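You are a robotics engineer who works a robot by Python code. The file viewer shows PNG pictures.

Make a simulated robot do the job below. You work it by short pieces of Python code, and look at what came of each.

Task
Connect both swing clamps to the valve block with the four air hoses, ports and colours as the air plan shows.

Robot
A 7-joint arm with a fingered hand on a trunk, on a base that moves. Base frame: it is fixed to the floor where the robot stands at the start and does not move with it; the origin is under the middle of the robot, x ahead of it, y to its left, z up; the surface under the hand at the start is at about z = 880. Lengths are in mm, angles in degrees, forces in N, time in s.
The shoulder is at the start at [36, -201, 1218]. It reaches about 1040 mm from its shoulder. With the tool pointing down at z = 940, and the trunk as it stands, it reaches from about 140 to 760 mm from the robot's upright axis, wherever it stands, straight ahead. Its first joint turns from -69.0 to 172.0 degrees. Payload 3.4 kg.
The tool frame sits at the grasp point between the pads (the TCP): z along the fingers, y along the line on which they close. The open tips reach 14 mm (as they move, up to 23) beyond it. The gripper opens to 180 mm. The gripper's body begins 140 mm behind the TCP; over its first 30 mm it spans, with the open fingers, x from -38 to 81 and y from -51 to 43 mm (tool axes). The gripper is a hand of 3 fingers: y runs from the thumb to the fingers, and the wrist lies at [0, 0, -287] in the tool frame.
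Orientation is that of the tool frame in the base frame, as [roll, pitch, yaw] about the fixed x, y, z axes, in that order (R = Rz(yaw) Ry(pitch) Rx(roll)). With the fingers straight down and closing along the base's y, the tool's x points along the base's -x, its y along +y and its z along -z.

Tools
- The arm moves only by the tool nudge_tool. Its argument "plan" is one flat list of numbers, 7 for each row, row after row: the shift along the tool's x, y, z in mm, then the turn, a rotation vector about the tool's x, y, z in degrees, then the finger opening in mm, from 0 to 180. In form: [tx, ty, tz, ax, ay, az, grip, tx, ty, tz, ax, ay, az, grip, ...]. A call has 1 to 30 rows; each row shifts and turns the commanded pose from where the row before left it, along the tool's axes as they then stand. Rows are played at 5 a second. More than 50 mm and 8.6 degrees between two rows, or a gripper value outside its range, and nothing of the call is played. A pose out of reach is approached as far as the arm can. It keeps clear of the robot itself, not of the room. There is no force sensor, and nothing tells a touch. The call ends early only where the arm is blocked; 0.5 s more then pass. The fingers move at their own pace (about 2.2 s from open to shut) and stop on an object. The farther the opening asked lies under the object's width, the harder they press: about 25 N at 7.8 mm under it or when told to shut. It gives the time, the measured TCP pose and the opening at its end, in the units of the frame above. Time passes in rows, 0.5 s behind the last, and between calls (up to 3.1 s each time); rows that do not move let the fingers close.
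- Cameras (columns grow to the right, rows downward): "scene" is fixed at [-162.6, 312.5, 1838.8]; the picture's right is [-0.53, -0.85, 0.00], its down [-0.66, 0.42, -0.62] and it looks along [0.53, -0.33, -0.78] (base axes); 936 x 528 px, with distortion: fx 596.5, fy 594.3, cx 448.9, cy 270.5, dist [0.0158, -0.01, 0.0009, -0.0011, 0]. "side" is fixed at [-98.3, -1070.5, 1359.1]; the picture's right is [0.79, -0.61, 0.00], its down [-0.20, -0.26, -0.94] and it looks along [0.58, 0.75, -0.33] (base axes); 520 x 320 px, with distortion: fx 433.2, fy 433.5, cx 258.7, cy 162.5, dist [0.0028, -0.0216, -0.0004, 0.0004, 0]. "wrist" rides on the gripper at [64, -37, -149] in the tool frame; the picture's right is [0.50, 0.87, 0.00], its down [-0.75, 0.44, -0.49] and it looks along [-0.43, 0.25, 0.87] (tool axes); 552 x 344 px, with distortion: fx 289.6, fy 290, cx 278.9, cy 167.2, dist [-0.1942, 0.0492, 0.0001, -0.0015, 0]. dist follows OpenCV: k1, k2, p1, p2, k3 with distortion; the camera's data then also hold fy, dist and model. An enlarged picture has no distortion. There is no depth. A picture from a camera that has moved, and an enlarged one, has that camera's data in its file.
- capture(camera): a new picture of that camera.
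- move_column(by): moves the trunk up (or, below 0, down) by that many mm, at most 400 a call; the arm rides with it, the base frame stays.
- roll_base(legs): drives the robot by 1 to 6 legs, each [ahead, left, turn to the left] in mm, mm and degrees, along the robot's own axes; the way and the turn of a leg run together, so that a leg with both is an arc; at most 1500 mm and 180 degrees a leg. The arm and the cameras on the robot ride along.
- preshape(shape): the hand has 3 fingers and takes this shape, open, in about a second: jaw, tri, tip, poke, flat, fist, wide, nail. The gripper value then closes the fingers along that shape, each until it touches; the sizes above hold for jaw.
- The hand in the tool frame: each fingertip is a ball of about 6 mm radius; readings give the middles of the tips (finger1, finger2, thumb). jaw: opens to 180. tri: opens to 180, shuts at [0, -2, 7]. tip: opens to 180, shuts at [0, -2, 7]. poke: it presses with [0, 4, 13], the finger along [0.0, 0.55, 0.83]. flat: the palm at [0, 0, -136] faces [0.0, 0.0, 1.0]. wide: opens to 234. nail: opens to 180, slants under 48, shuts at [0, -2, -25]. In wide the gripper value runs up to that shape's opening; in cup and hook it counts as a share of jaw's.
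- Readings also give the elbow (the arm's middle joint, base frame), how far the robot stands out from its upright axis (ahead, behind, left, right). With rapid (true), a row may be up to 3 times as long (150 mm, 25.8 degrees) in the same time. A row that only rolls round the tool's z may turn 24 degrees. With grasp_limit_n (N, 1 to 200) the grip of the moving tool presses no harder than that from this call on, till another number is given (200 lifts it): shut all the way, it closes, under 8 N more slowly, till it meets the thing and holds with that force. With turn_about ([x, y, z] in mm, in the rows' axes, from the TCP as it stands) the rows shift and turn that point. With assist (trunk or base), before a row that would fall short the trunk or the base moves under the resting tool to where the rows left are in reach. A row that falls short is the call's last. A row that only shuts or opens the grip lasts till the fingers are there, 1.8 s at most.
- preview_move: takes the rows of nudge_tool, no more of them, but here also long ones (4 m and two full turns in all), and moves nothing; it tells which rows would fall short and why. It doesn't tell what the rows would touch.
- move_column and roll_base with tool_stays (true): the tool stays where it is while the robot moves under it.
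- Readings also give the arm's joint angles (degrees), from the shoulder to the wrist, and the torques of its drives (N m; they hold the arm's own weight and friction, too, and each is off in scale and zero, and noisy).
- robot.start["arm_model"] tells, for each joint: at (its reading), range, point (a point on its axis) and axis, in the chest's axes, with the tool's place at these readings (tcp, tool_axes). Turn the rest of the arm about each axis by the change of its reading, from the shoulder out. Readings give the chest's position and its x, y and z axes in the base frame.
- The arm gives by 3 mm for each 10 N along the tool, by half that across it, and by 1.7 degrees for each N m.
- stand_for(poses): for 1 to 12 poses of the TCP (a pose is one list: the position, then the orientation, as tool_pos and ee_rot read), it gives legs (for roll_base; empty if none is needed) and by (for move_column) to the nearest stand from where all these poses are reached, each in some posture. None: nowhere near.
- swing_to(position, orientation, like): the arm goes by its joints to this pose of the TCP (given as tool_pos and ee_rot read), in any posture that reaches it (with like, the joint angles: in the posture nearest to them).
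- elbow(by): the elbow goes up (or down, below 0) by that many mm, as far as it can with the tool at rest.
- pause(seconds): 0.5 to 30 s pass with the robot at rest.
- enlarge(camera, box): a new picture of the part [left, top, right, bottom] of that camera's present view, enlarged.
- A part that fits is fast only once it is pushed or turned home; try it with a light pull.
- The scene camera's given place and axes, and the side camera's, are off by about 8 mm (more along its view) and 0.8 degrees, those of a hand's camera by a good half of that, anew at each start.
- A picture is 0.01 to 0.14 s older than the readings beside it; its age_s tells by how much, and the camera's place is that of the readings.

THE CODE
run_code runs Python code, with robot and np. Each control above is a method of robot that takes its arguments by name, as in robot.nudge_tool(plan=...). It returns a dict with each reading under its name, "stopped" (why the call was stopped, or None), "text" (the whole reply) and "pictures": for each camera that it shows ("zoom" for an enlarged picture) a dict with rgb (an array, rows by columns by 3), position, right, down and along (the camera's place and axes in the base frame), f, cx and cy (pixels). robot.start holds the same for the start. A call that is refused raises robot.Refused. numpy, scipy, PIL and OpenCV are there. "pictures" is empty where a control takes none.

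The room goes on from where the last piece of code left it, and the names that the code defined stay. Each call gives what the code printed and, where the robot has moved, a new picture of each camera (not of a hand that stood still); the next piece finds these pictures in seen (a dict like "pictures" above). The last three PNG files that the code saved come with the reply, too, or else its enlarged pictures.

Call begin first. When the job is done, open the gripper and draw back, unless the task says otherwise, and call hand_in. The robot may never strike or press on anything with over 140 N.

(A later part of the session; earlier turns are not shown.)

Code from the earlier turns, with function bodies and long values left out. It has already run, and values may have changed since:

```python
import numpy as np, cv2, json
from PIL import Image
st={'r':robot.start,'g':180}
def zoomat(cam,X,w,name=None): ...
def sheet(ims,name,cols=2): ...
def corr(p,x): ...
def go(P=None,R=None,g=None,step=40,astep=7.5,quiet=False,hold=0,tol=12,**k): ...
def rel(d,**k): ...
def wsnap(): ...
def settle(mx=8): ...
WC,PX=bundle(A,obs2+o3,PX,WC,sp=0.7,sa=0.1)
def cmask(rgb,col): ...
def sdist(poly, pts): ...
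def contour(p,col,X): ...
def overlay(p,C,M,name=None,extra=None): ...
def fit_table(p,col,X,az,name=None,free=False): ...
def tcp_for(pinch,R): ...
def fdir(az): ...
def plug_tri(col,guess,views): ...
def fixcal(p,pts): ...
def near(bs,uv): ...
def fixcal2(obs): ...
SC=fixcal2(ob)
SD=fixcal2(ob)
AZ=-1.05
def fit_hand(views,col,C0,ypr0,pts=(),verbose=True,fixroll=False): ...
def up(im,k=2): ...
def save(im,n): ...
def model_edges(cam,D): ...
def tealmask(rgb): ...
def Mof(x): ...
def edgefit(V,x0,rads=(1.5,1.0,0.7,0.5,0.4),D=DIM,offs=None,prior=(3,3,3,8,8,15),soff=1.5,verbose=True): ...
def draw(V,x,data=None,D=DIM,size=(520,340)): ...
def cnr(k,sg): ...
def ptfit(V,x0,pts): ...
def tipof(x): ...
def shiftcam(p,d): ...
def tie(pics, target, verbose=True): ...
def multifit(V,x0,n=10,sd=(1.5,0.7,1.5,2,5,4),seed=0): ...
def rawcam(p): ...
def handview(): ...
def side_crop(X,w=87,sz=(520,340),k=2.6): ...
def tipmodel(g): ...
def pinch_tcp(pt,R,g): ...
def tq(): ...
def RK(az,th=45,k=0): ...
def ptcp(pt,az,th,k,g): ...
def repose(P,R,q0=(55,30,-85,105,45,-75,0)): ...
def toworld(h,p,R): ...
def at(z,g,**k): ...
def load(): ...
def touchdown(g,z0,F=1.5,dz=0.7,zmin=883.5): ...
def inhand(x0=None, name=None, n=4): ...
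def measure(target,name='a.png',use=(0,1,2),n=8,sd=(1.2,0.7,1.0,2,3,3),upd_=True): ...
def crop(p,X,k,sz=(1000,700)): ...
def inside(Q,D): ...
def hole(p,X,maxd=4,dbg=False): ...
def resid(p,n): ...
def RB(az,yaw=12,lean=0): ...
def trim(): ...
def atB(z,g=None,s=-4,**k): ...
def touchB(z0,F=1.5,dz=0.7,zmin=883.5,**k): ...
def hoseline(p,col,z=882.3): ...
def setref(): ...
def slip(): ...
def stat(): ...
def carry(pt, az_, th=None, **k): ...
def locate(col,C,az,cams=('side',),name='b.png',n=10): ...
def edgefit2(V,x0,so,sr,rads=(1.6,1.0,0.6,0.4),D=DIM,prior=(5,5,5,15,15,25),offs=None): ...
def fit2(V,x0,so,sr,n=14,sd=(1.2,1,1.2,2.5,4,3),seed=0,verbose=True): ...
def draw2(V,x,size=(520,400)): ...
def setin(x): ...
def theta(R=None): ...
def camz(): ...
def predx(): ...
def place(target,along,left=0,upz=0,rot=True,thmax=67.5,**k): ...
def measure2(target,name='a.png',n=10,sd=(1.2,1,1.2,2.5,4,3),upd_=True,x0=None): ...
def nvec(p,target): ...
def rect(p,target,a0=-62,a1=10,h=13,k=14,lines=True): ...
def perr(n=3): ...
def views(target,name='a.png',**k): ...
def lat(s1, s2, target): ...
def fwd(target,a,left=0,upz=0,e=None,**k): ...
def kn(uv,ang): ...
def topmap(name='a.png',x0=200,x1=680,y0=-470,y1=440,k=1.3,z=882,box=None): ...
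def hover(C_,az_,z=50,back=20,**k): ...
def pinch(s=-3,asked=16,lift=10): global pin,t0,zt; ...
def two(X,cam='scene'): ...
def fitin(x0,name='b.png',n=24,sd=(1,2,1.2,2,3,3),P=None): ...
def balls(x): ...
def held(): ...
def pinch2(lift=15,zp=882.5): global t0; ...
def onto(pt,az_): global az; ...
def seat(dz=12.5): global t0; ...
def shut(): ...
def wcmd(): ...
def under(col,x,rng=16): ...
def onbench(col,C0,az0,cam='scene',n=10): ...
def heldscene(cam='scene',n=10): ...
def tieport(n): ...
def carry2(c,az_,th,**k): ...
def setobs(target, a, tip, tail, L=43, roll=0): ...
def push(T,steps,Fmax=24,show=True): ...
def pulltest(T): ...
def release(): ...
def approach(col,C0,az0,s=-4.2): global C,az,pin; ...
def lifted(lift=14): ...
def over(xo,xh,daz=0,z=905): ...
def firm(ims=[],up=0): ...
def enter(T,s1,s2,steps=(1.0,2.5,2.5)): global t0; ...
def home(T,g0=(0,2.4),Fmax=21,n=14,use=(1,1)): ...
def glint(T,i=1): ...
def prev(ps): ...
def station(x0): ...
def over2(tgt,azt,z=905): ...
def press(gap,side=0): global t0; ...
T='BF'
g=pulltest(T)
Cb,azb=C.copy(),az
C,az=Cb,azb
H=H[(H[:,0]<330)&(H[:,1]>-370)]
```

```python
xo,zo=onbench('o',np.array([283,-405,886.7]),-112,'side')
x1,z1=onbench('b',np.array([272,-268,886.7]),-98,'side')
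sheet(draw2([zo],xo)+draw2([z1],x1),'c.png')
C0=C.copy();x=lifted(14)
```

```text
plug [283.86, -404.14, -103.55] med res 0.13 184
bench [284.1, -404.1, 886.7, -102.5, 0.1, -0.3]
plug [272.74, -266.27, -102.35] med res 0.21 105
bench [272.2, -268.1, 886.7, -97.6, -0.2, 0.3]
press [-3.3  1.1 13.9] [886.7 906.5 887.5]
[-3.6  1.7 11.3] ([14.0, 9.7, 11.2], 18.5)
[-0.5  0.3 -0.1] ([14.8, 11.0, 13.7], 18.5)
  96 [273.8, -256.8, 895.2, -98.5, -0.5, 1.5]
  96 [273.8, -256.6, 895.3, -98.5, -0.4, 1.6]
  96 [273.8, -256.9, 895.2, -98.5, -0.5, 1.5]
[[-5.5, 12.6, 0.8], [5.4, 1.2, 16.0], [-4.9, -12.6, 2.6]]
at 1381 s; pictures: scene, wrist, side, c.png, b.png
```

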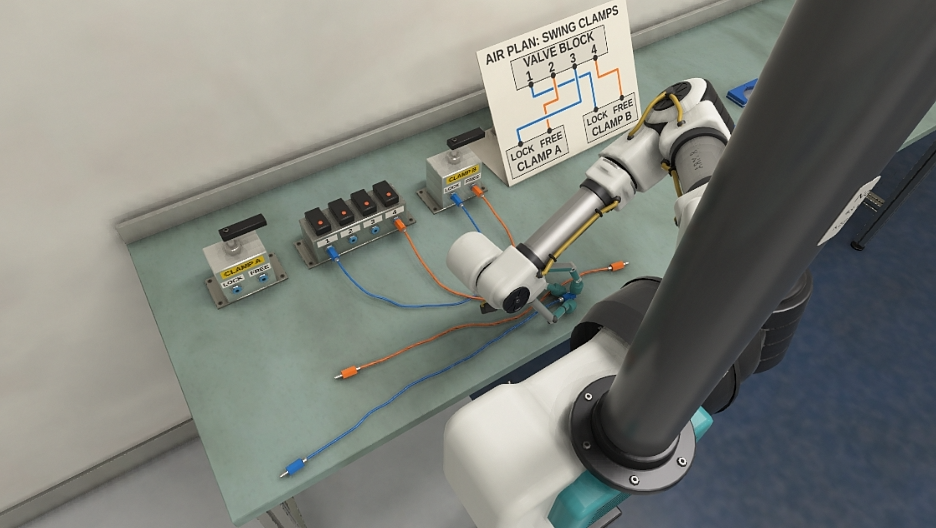

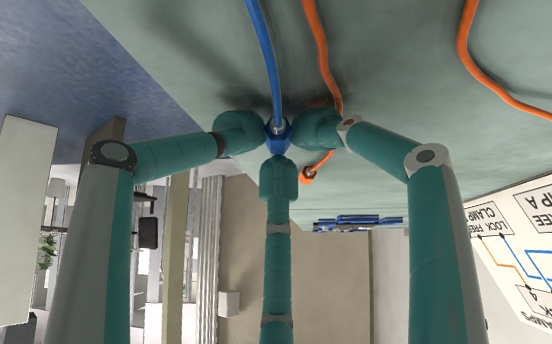

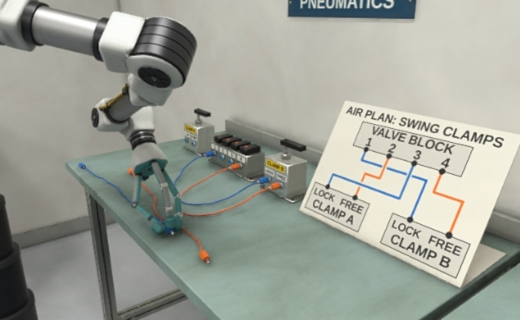

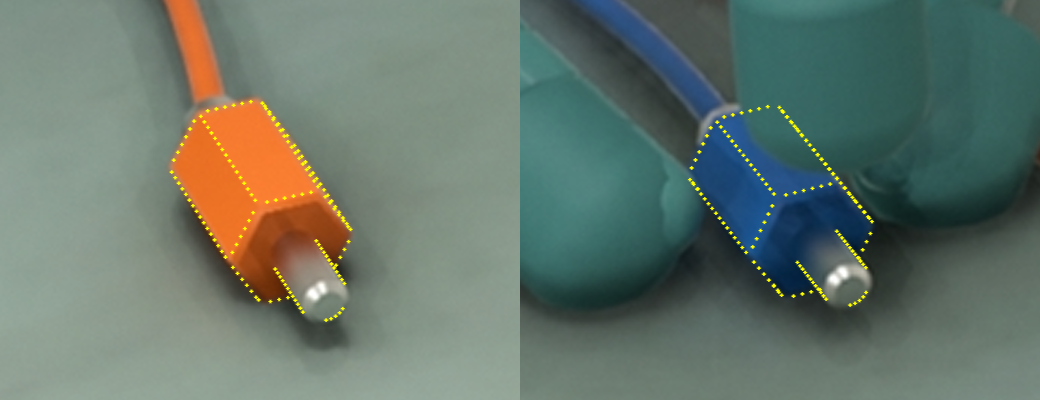

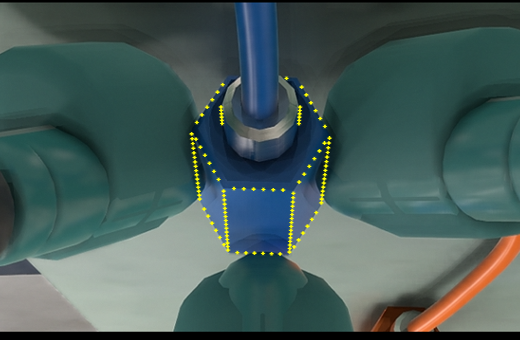

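```python
tgt=C0+np.r_[(xo-x1)[:2],0]-3*fdir(-102.5)
onto(C0+[5,-80,0],az+2)
if held()[0][1]<12.5: x=over2(tgt,-96)
```

```text
([15.2, 11.0, 13.7], 19.1)
([15.0, 10.0, 13.7], 19.1)
[  83.   65. -130.  128.   48. -102.  112.] [144.6, -435.6, 1325.3]
  97 [286.8, -388.9, 905.3, -95.3, -2.2, 4.5]
  95 [286.8, -388.7, 905.4, -95.2, -2.3, 4.5]
  95 [286.8, -388.6, 905.4, -95.3, -2.2, 4.5]
[[-5.5, 13.0, 1.4], [6.1, 0.3, 13.8], [-5.1, -12.9, 3.1]]
at 1393 s; pictures: scene, wrist, side, b.png, a.png
```

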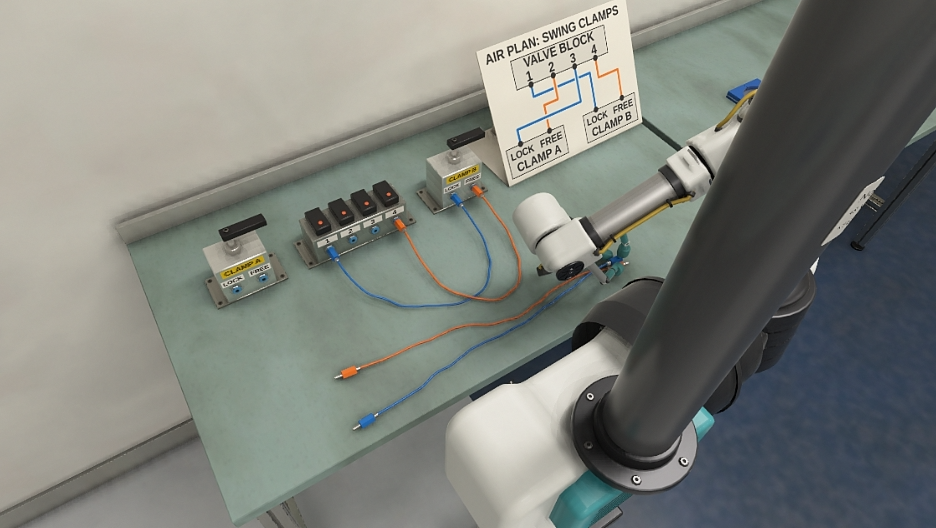

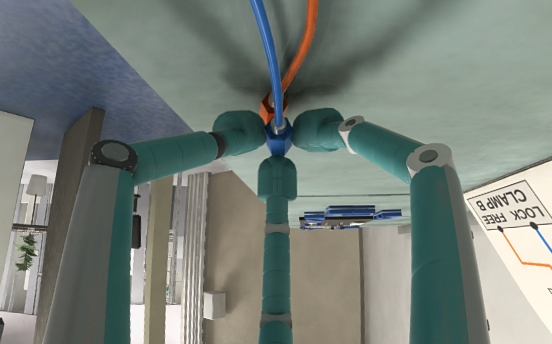

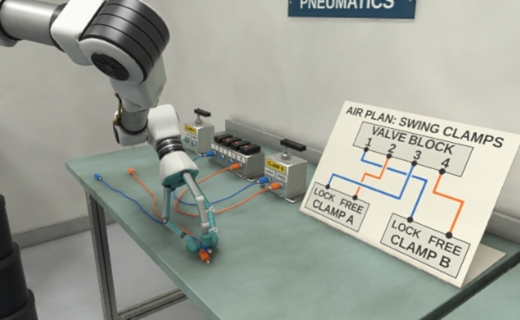

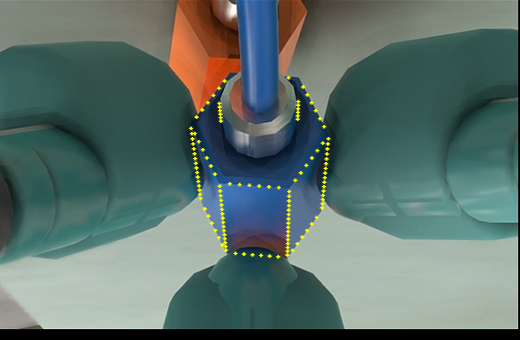

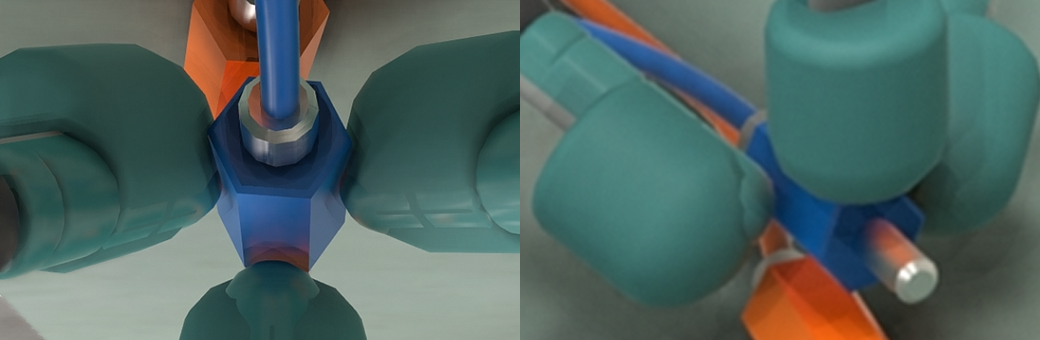

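```python
rel(3*fdir(az)-3.5*fdir(az+90),step=2,hold=3,quiet=True)
im0=[handview()['rgb'][:340,:520],side_crop(predx()[:3])]
x,b,ims=press(4)
sheet(im0+ims,'a.png')
if max(b[0,2],b[2,2])<-2.3 and min(b[0,2],b[2,2])>-6.5: x=firm(im0+ims)
```

```text
[-1.   0.3  3.4] ([14.2, 10.5, 13.0], 17.0)
[ 0.2 -0.5  2. ] ([14.2, 12.7, 14.0], 17.9)
[-0.4  0.4  2. ] ([15.7, 14.8, 14.0], 17.9)
[-0.3  1.   2.7] ([14.6, 14.8, 12.6], 17.8)
[-0.1  0.1  0.5] ([14.6, 13.9, 12.6], 16.3)
  117 [283.0, -392.6, 901.5, -97.4, 5.2, -0.3]
  116 [283.1, -392.5, 901.6, -97.4, 5.2, -0.3]
  115 [283.1, -392.6, 901.5, -97.4, 5.3, -0.2]
[[-6.8, 11.7, -3.4], [7.0, -0.6, 12.5], [-5.8, -11.9, -3.1]]
[-0.2 -1.1  2.3] ([12.2, 11.2, 10.6], 16.4)
[-0.3  0.1  0.4] ([12.0, 10.6, 11.8], 16.1)
  99 [283.6, -390.8, 920.4, -94.7, 16.6, 0.3]
  96 [283.7, -390.2, 919.4, -94.2, 22.1, 1.3]
  87 [284.3, -389.9, 920.8, -91.0, 16.7, 2.5]
[[-2.5, 10.0, -2.5], [3.1, -0.8, 11.5], [-4.4, -11.4, -3.5]]
at 1408 s; pictures: scene, wrist, side, b.png, a.png
```

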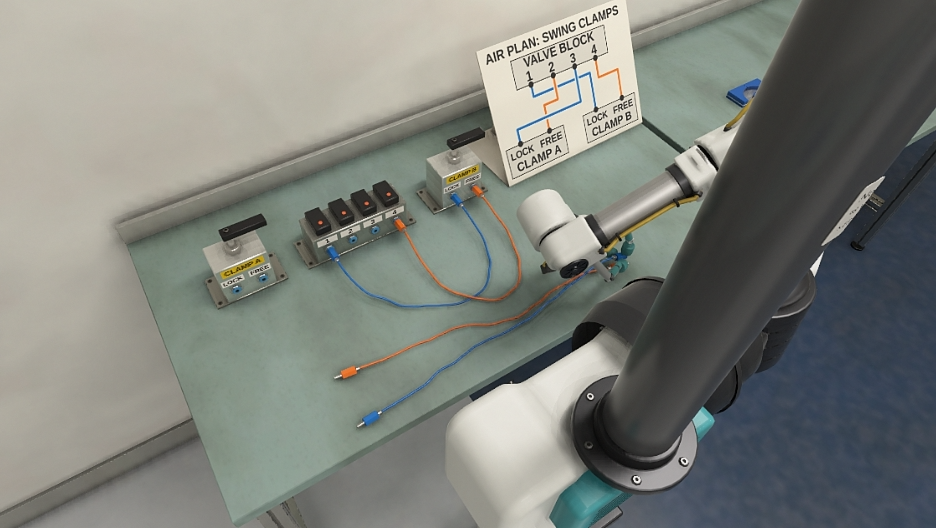

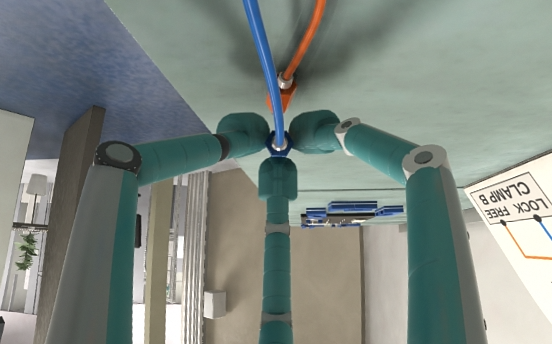

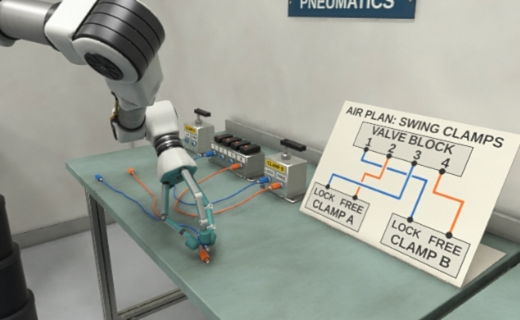

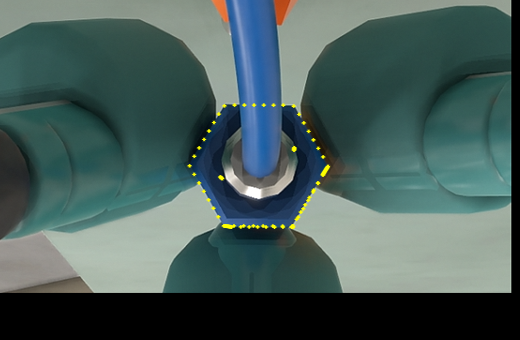

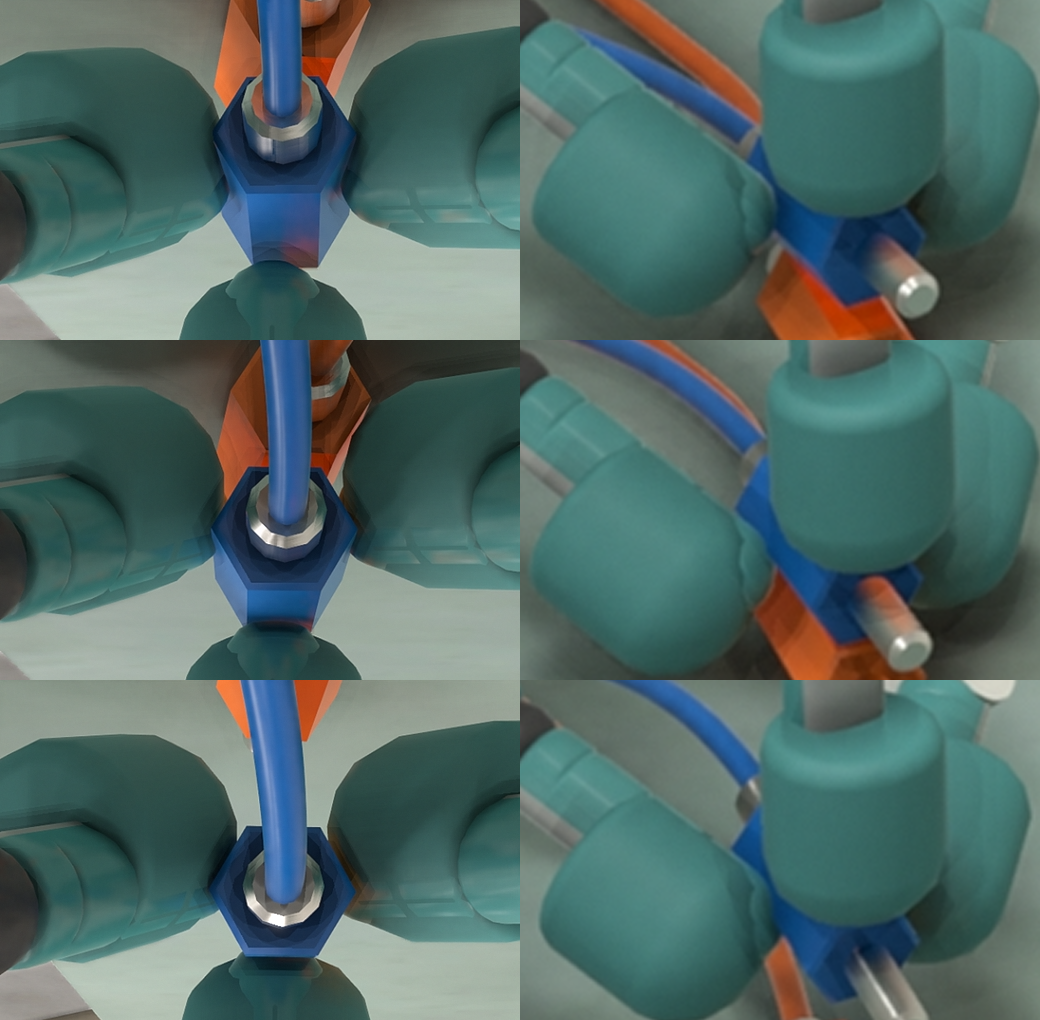

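```python
carry2([320,-390,960],-75,50);carry2([400,-340,995],-45,55);carry2([470,-230,1000],-18,59);carry2([505,-100,995],-5,61);carry2([515,-20,975],-1,62)
T='V3';place(T,-55,upz=20,step=8);settle();print(held(),theta(),camz(),st['r']['elbow'])
x=fitin(predx()+[0,0,0,0,3,0],n=30,sd=(1,1.5,1.2,3,4,4));print(balls(x))
topmap('c.png',box=[180,160,700,500]);sheet([handview()['rgb'][:340,:520],side_crop(predx()[:3])],'a.png')
```

```text
[ 320 -390  960] -75 ([13.4, 10.6, 11.6], 16.1) [78.0, 71.0, -127.0, 135.0, 26.0, -107.0, 94.0] 1005
[ 400 -340  995] -45 ([12.4, 10.6, 11.6], 16.5) [70.0, 75.0, -122.0, 136.0, -0.0, -95.0, 69.0] 1025
[ 470 -230 1000] -18 ([12.9, 10.6, 11.6], 16.5) [70.0, 70.0, -123.0, 132.0, -16.0, -78.0, 58.0] 1018
[ 505 -100  995] -5 ([12.9, 9.7, 11.6], 16.4) [69.0, 56.0, -122.0, 128.0, -18.0, -79.0, 55.0] 1007
[515 -20 975] -1 ([12.9, 9.7, 11.6], 16.4) [68.0, 45.0, -122.0, 124.0, -16.0, -82.0, 55.0] 984
at [518.8 -15.3 942.7] err [ 1.7 -0.2 -1.5] [-0.2  0.1  0.4] q [  65.   42. -122.  118.  -17.  -81.   58.] gap 16.0
  rest 1 [518.8 -15.3 942.4] err [ 1.7 -0.2 -1.8] [-0.1  0.2  0.2] tq [17.63, 2.31, 6.92, 4.52, -0.99, -0.27, 0.0]
([12.9, 10.2, 11.6], 16.0) 61.603192480458546 949.924135933544 [232.1, -333.4, 1226.7]
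  95 [523.5, -14.0, 939.6, 0.7, 2.6, 0.5]
  93 [523.6, -14.0, 939.6, 0.7, 2.6, 0.5]
  87 [523.3, -13.6, 940.1, 2.3, 0.0, 0.3]
[[-3.5, 10.2, -3.8], [1.7, -2.7, 11.5], [-4.6, -10.8, -4.0]]
at 1432 s; pictures: scene, wrist, side, b.png, c.png, a.png
```

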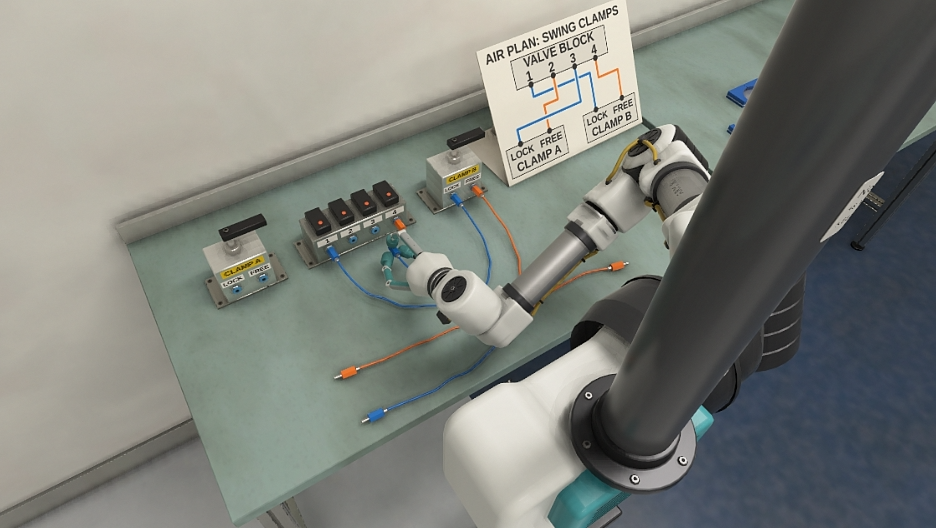

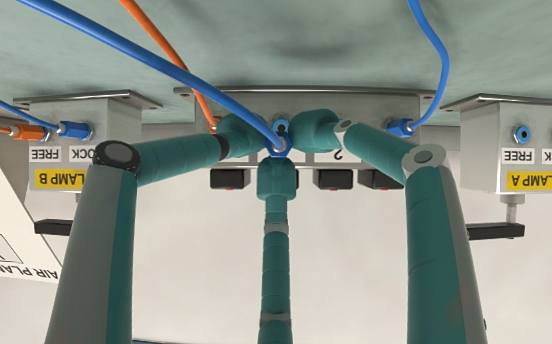

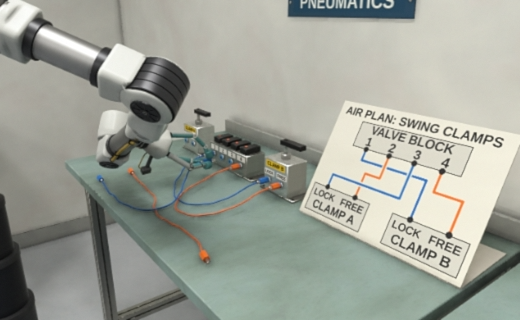

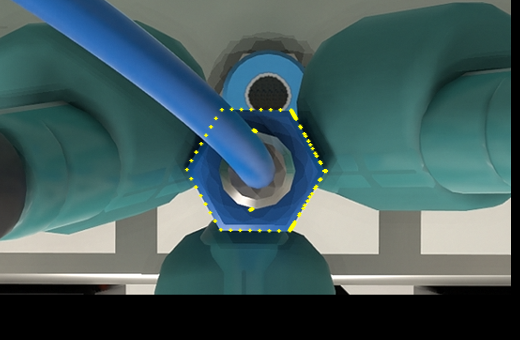

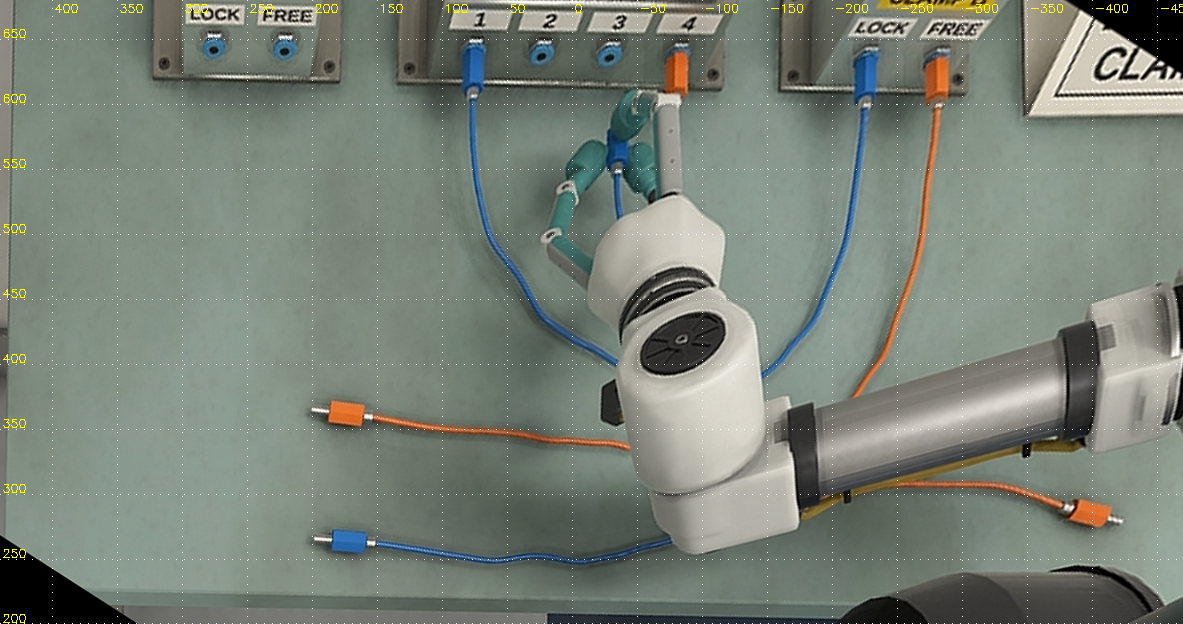

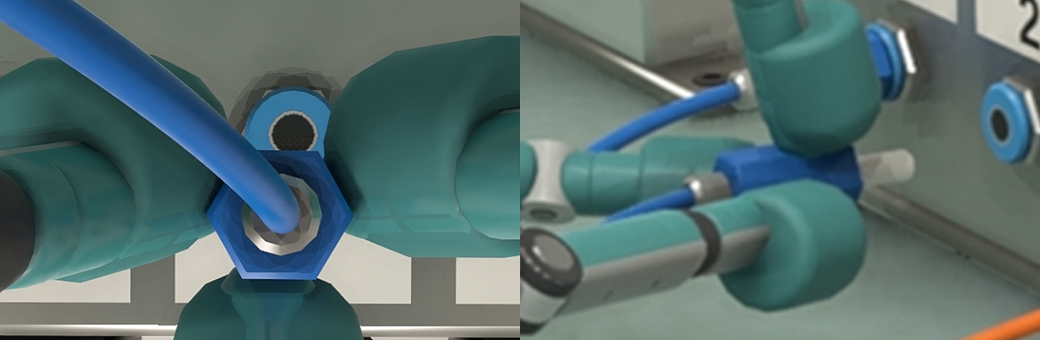

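```python
setin(x);t0=tq()
place(T,-24,step=6,quiet=True);place(T,-11,step=3,quiet=True,rot=False,hold=2);settle()
views(T);print(theta(),camz(),load(),glint(T,0),glint(T,1))
```

```text
rest 1 [561.1 -16.3 921.8] err [ 0.4 -0.5 -2.3] [-0.3  0.2  0.1] tq [18.94, 1.86, 7.15, 3.72, -0.9, -0.33, -0.02]
64.23946079138051 922.1482695373745 [-2.7  0.   0.8] (-55.1, 0.7) (-54.7, -0.8)
at 1441 s; pictures: scene, wrist, side, a.png
```

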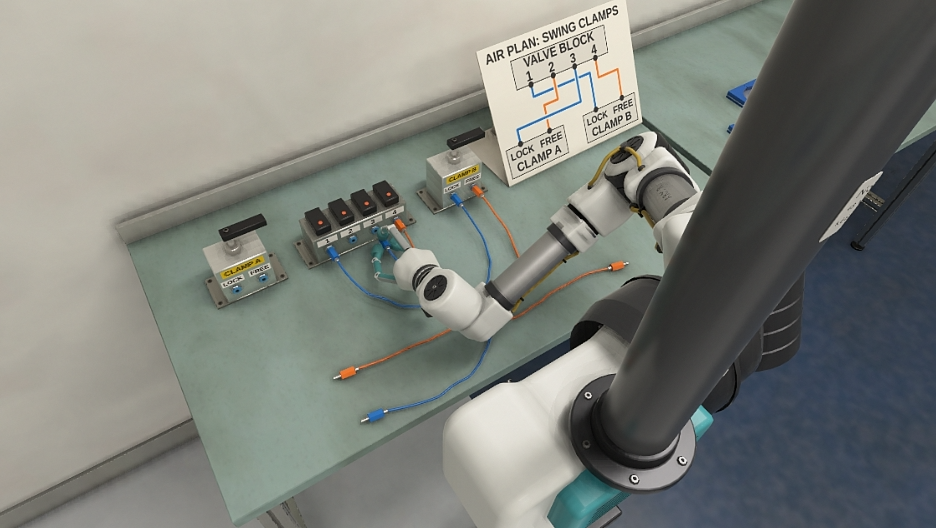

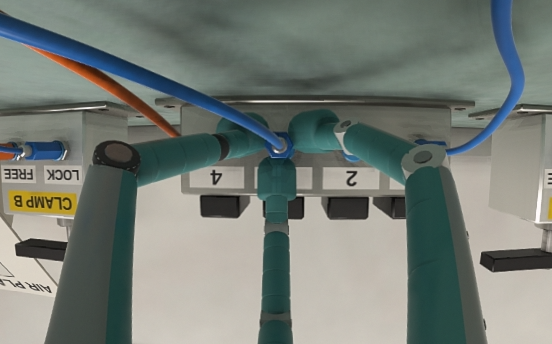

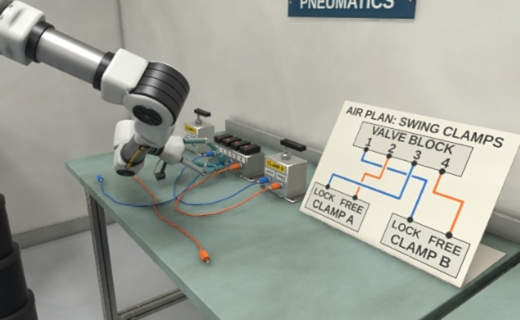

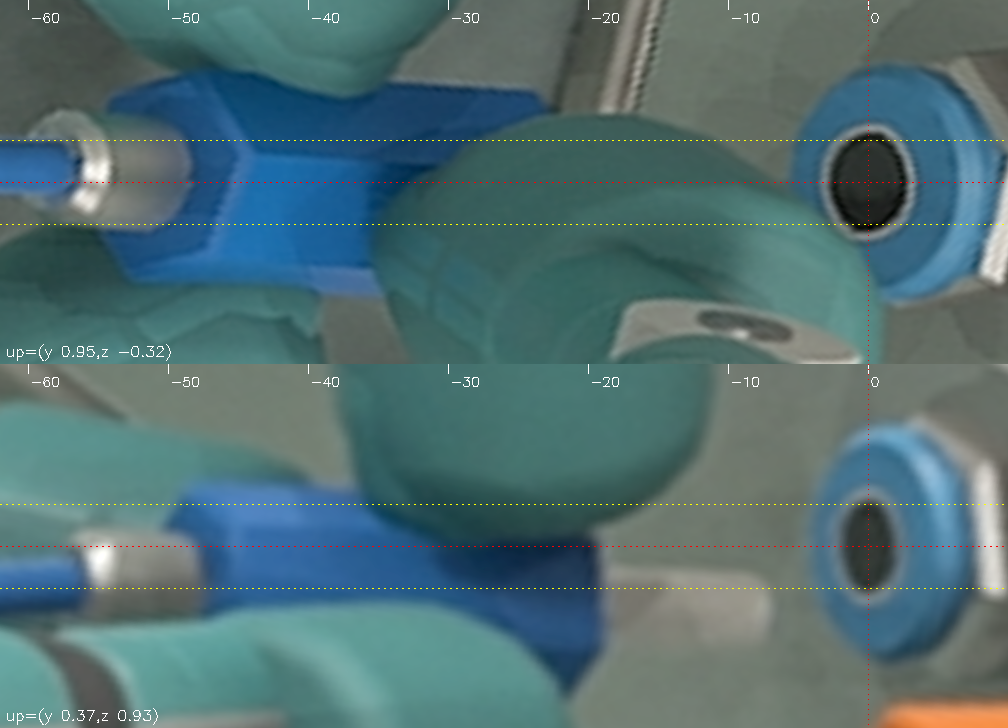

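```python
setobs(T,-10.3,(-2.3,-4.5),(0.85,-3.0))
place(T,-9,step=3,thmax=68,quiet=True,hold=2);place(T,-4,step=1.5,rot=False,quiet=True,hold=3);settle()
views(T);print(theta(),camz(),glint(T,0),glint(T,1))
```

```text
tip [-10.3  -3.6  -3.4] yaw err -4.5 nose down 0.4
  rest 1 [566.9 -15.  926.6] err [ 0.1 -0.1 -0.8] [ 0.3  0.3 -0.1] tq [19.03, 2.2, 7.12, 3.56, -0.84, -0.29, -0.03]
64.59827516260098 924.3209603709469 (-46.2, -0.1) (-47.9, 2.9)
at 1447 s; pictures: scene, wrist, side, a.png
```

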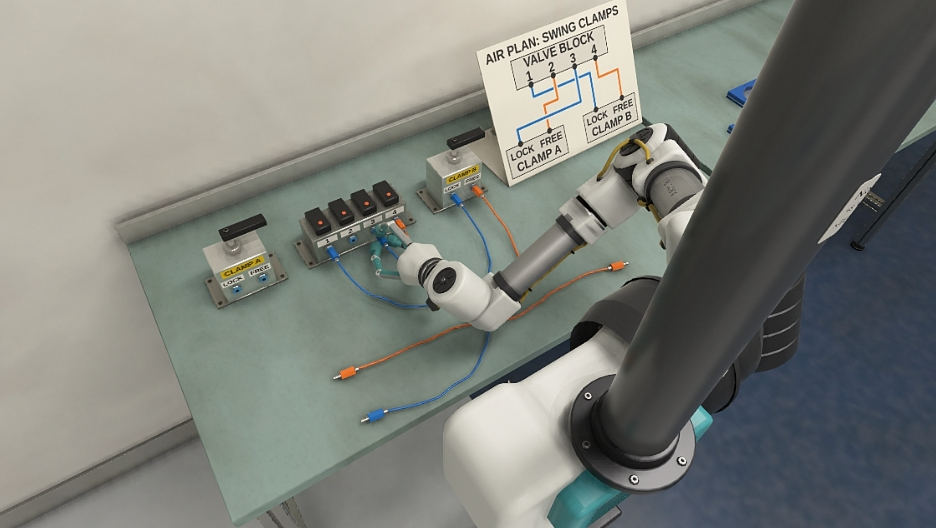

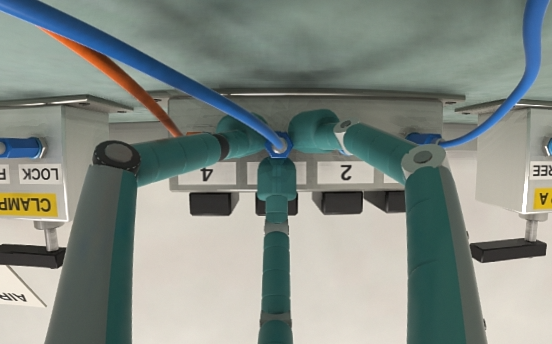

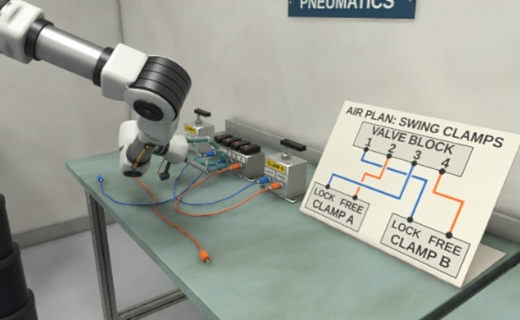

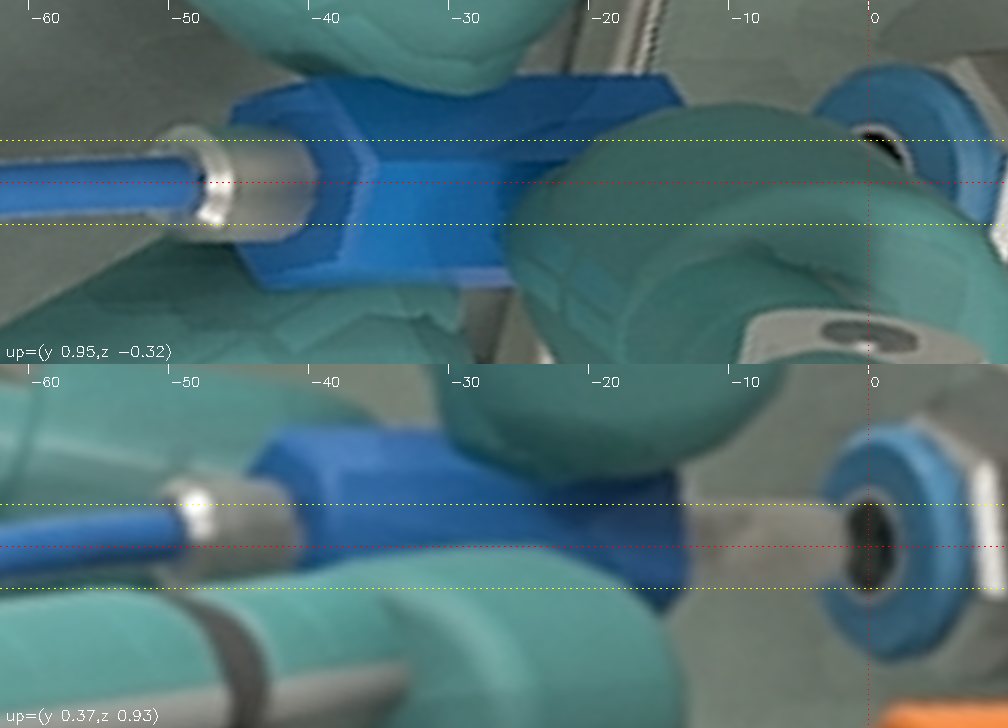

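```python
enter(T,0,-0.1,steps=(1.5,2.5,2.5))
a,b=glint(T,0),glint(T,1)
if b[0]>-43.2 and abs(a[1])<2 and abs(b[1]-2.6)<2.3:
    Image.open('a.png').save('b.png');home(T,g0=(0,2.6))
```

```text
(-44.7, -1.0) (-45.2, 1.8)
[-0.2  0.1  0. ] ([12.3, 10.0, 11.7], 16.3) (-42.7, -1.4) (-43.4, 2.5)
[-2.   0.1  0.7] ([12.3, 10.0, 11.7], 16.3) (-41.9, -1.1) (-42.1, 1.8)
0 [ 0.   0.2 -0.3] [-3.6 -0.4  2.3] 16.9 (-38.3, -0.2) (-41.4, 4.6)
1 [-0.  -0.2 -0.7] [-5.4 -0.6  3.4] 16.7 (-37.6, 0.0) (-40.7, 4.5)
2 [-0.  -0.2 -0.6] [-4.2 -0.3  3.8] 16.7 (-35.2, 0.2) (-38.1, 4.1)
3 [-0.  -0.2 -0.5] [-8.  -0.3  5.7] 16.7 (-35.3, -0.2) (-37.8, 3.8)
4 [-0.  -0.1 -0.4] [-10.1  -0.5   7.2] 17.7 (-34.8, 0.1) (-37.1, 3.3)
5 [-0.  -0.1 -0.2] [-12.   -0.3   7. ] 17.9 (-34.1, -0.1) (-36.3, 3.5)
6 [-0.  -0.1 -0.3] [-14.9  -0.9   8.3] 18.1 (-33.4, 0.1) (-35.4, 3.1)
7 [-0.  -0.1 -0.2] [-12.3  -0.5   6.4] 18.1 (-30.2, -0.3) (-32.1, 3.2)
8 [ 0.   0.  -0.2] [-13.2  -0.2   5.8] 18.1 (-29.4, -0.3) (-31.3, 3.3)
9 [ 0.   0.  -0.3] [-17.6  -0.8   8.3] 18.1 (-29.6, -0.3) (-31.3, 3.0)
at 1464 s; pictures: scene, wrist, side, b.png, a.png
```

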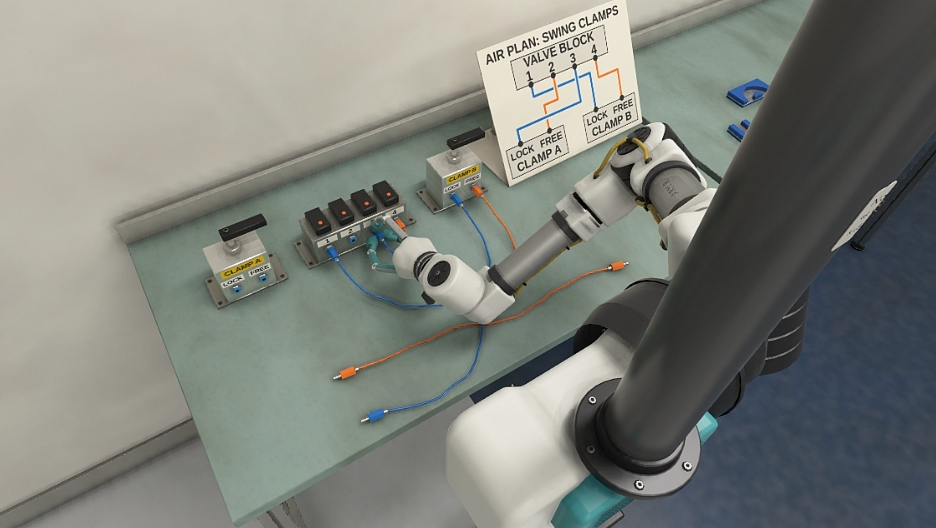

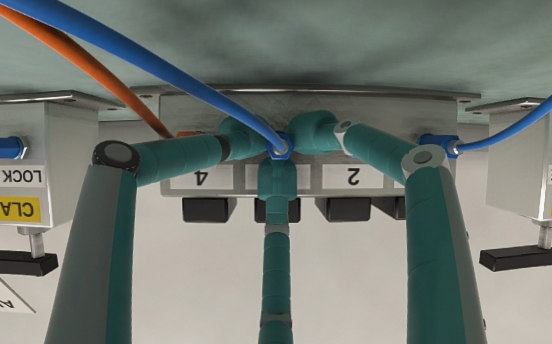

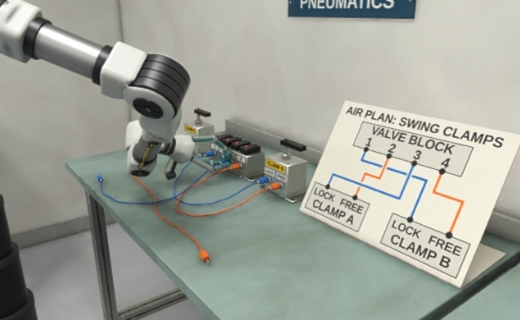

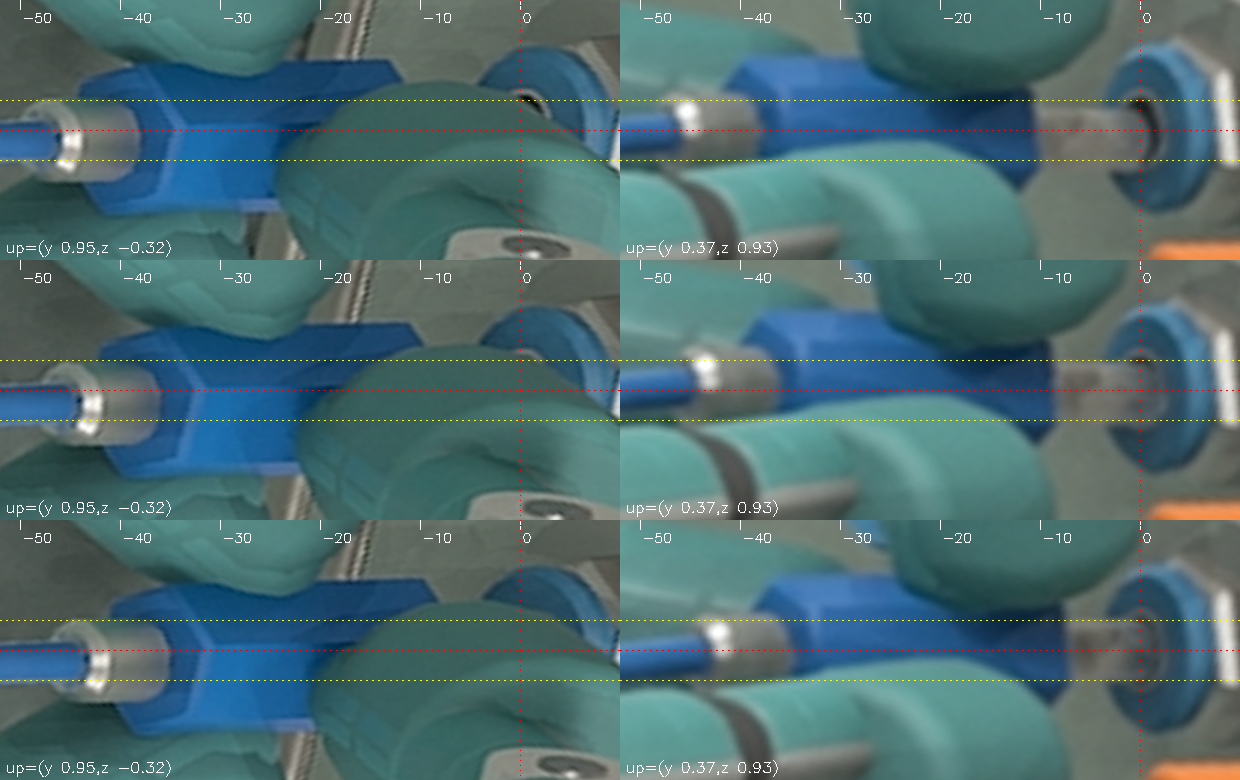

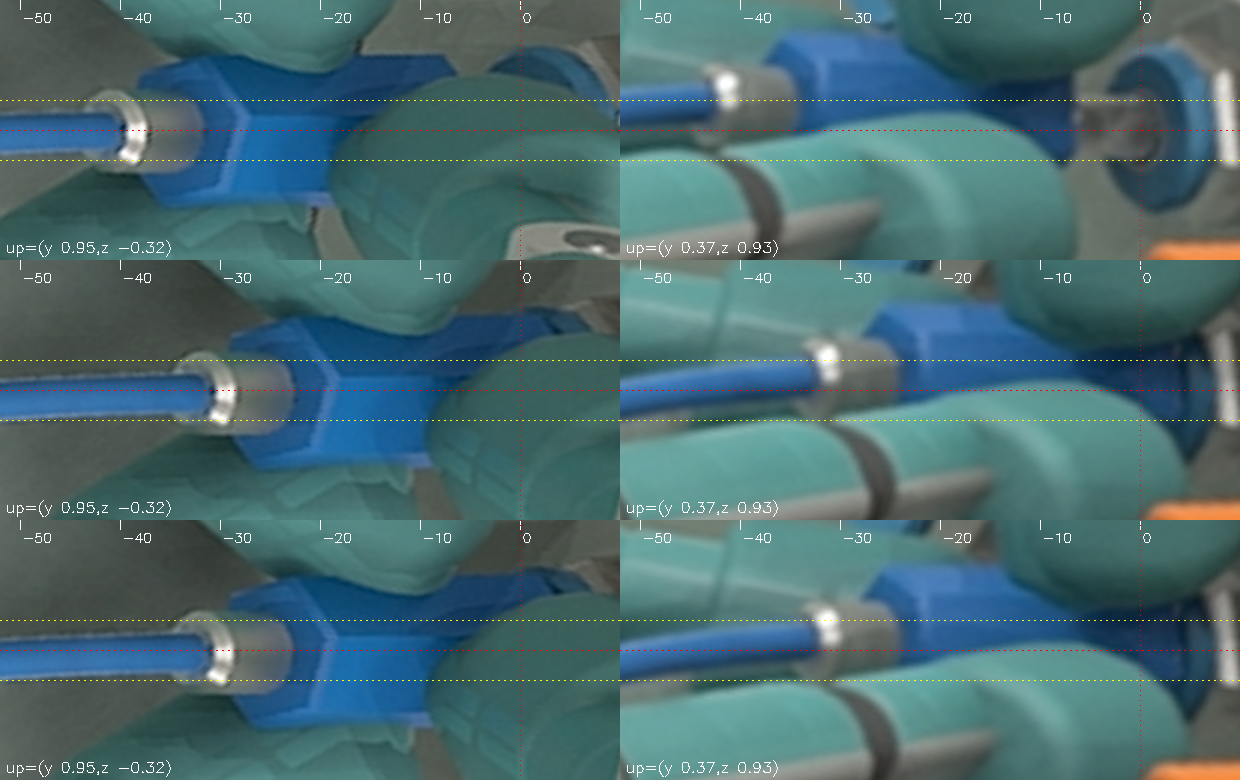

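```python
rel([0,0,1],quiet=True)
g=pulltest(T)
if g>-33:
    release();print(st['r']['elbow'])
    go([430,80,1020],RK(40,48,1),30);views(T);go([290,150,1000],RK(80,45,1),30);print(st['r']['elbow'])
    for n in ('AL','AF'): tieport(n)
    topmap('b.png',box=[180,160,700,500])
```

```text
pull [5.5 1.1 0.2] (-29.4, -0.8) (-31.1, 3.3)
[0.  1.1 3.5]
[-0.   0.2 -0.1]
[ 1.   0.2 -0.3]
at [ 532.5  -14.5 1012.4] err [ 0.2  0.5 -3.6] [-0.1  0.2  0.1] q [  71.   45. -122.  124.  -16.  -80.   54.] gap 30.3
[230.5, -353.1, 1259.6]
at [ 430.6   78.5 1017.1] err [ 0.6 -1.5 -2.9] [-0.1 -0.   0.1] q [  86.   54. -128.  136.    1.  -46.   24.] gap 30.4
at [291.  148.1 995.7] err [ 1.  -1.9 -4.3] [-0.1  0.2 -0. ] q [  95.   47. -142.  138.    6.  -20.   -1.] gap 30.4
[239.9, -365.1, 1373.9]
AL scene not seen
AL side not seen
AF scene not seen
AF side [ 2.5 -1.9 -1.8]
at 1481 s; pictures: scene, wrist, side, a.png, b.png
```

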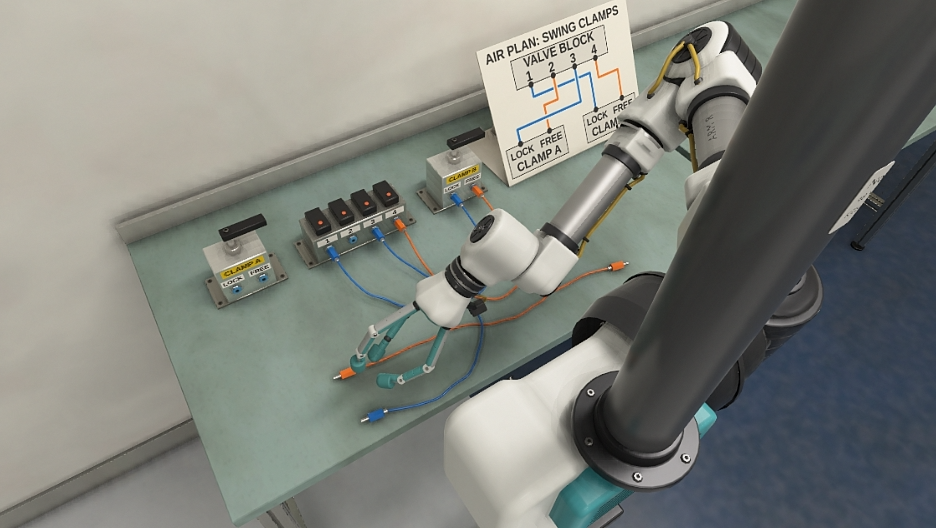

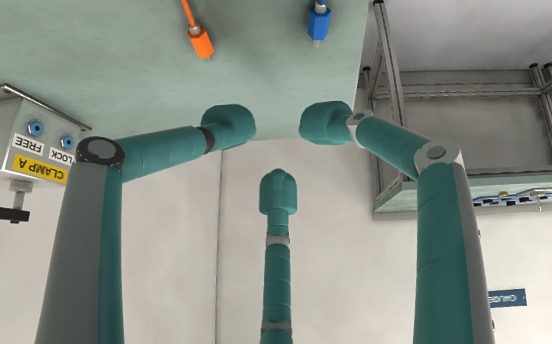

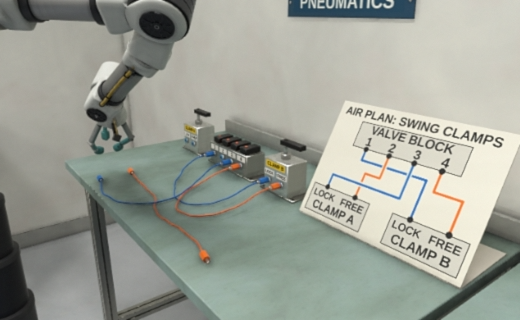

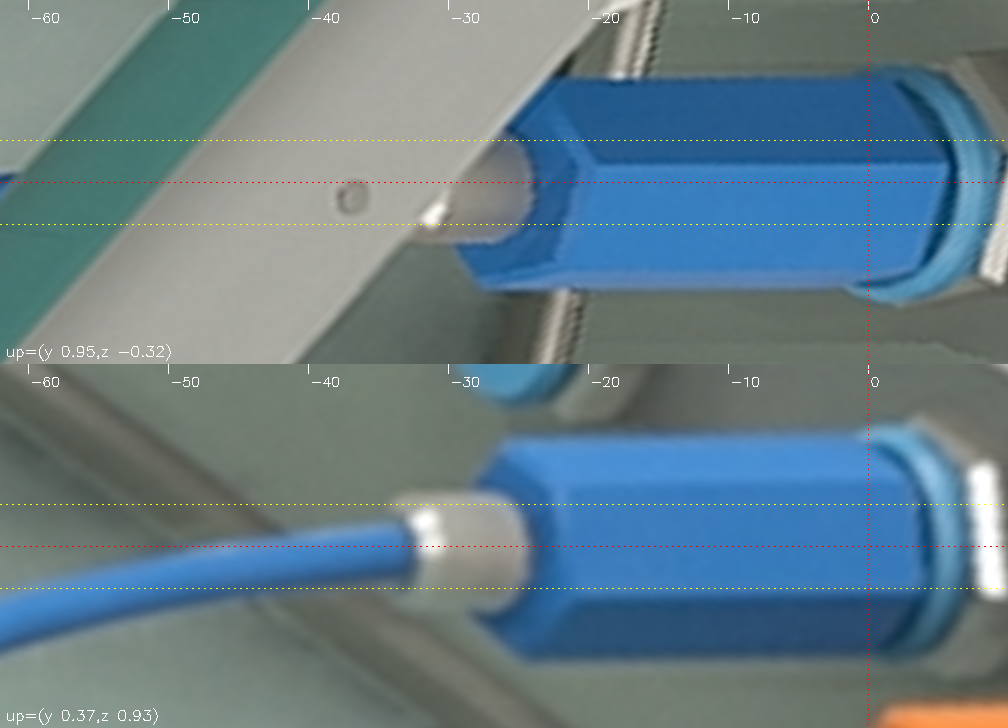

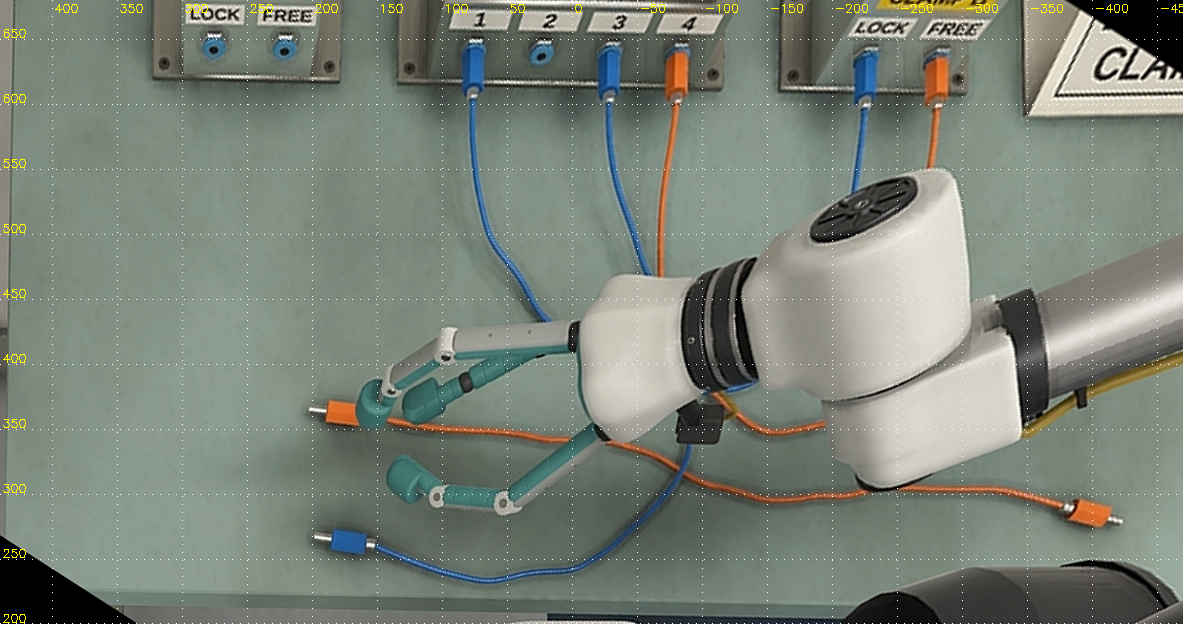

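```python
ims=[];ZZ={}
for n in ('AL','AF'):
    for cam,cc,w in (('scene',SC,156),('side',SD,87)):
        z=corr(zoomat(cam,PX[n]-20*fdir(AZ),w),cc);ZZ[cam,n]=z;ims.append(rect(z,n,a0=-14,a1=14,h=13,k=20))
        print(n,cam,hole(z,PX[n],maxd=8,dbg=True))
sheet(ims,'a.png',2)
```

```text
AL scene None
75 0.8536638123431136 0.9978813559322034
AL side [282.7 153.1]
48 1.3496300575032354 1.0
AF scene [382.7 192.9]
75 0.8543762616965437 0.995674740484429
AF side [282.1 151.8]
at 1481 s; pictures: a.png
```

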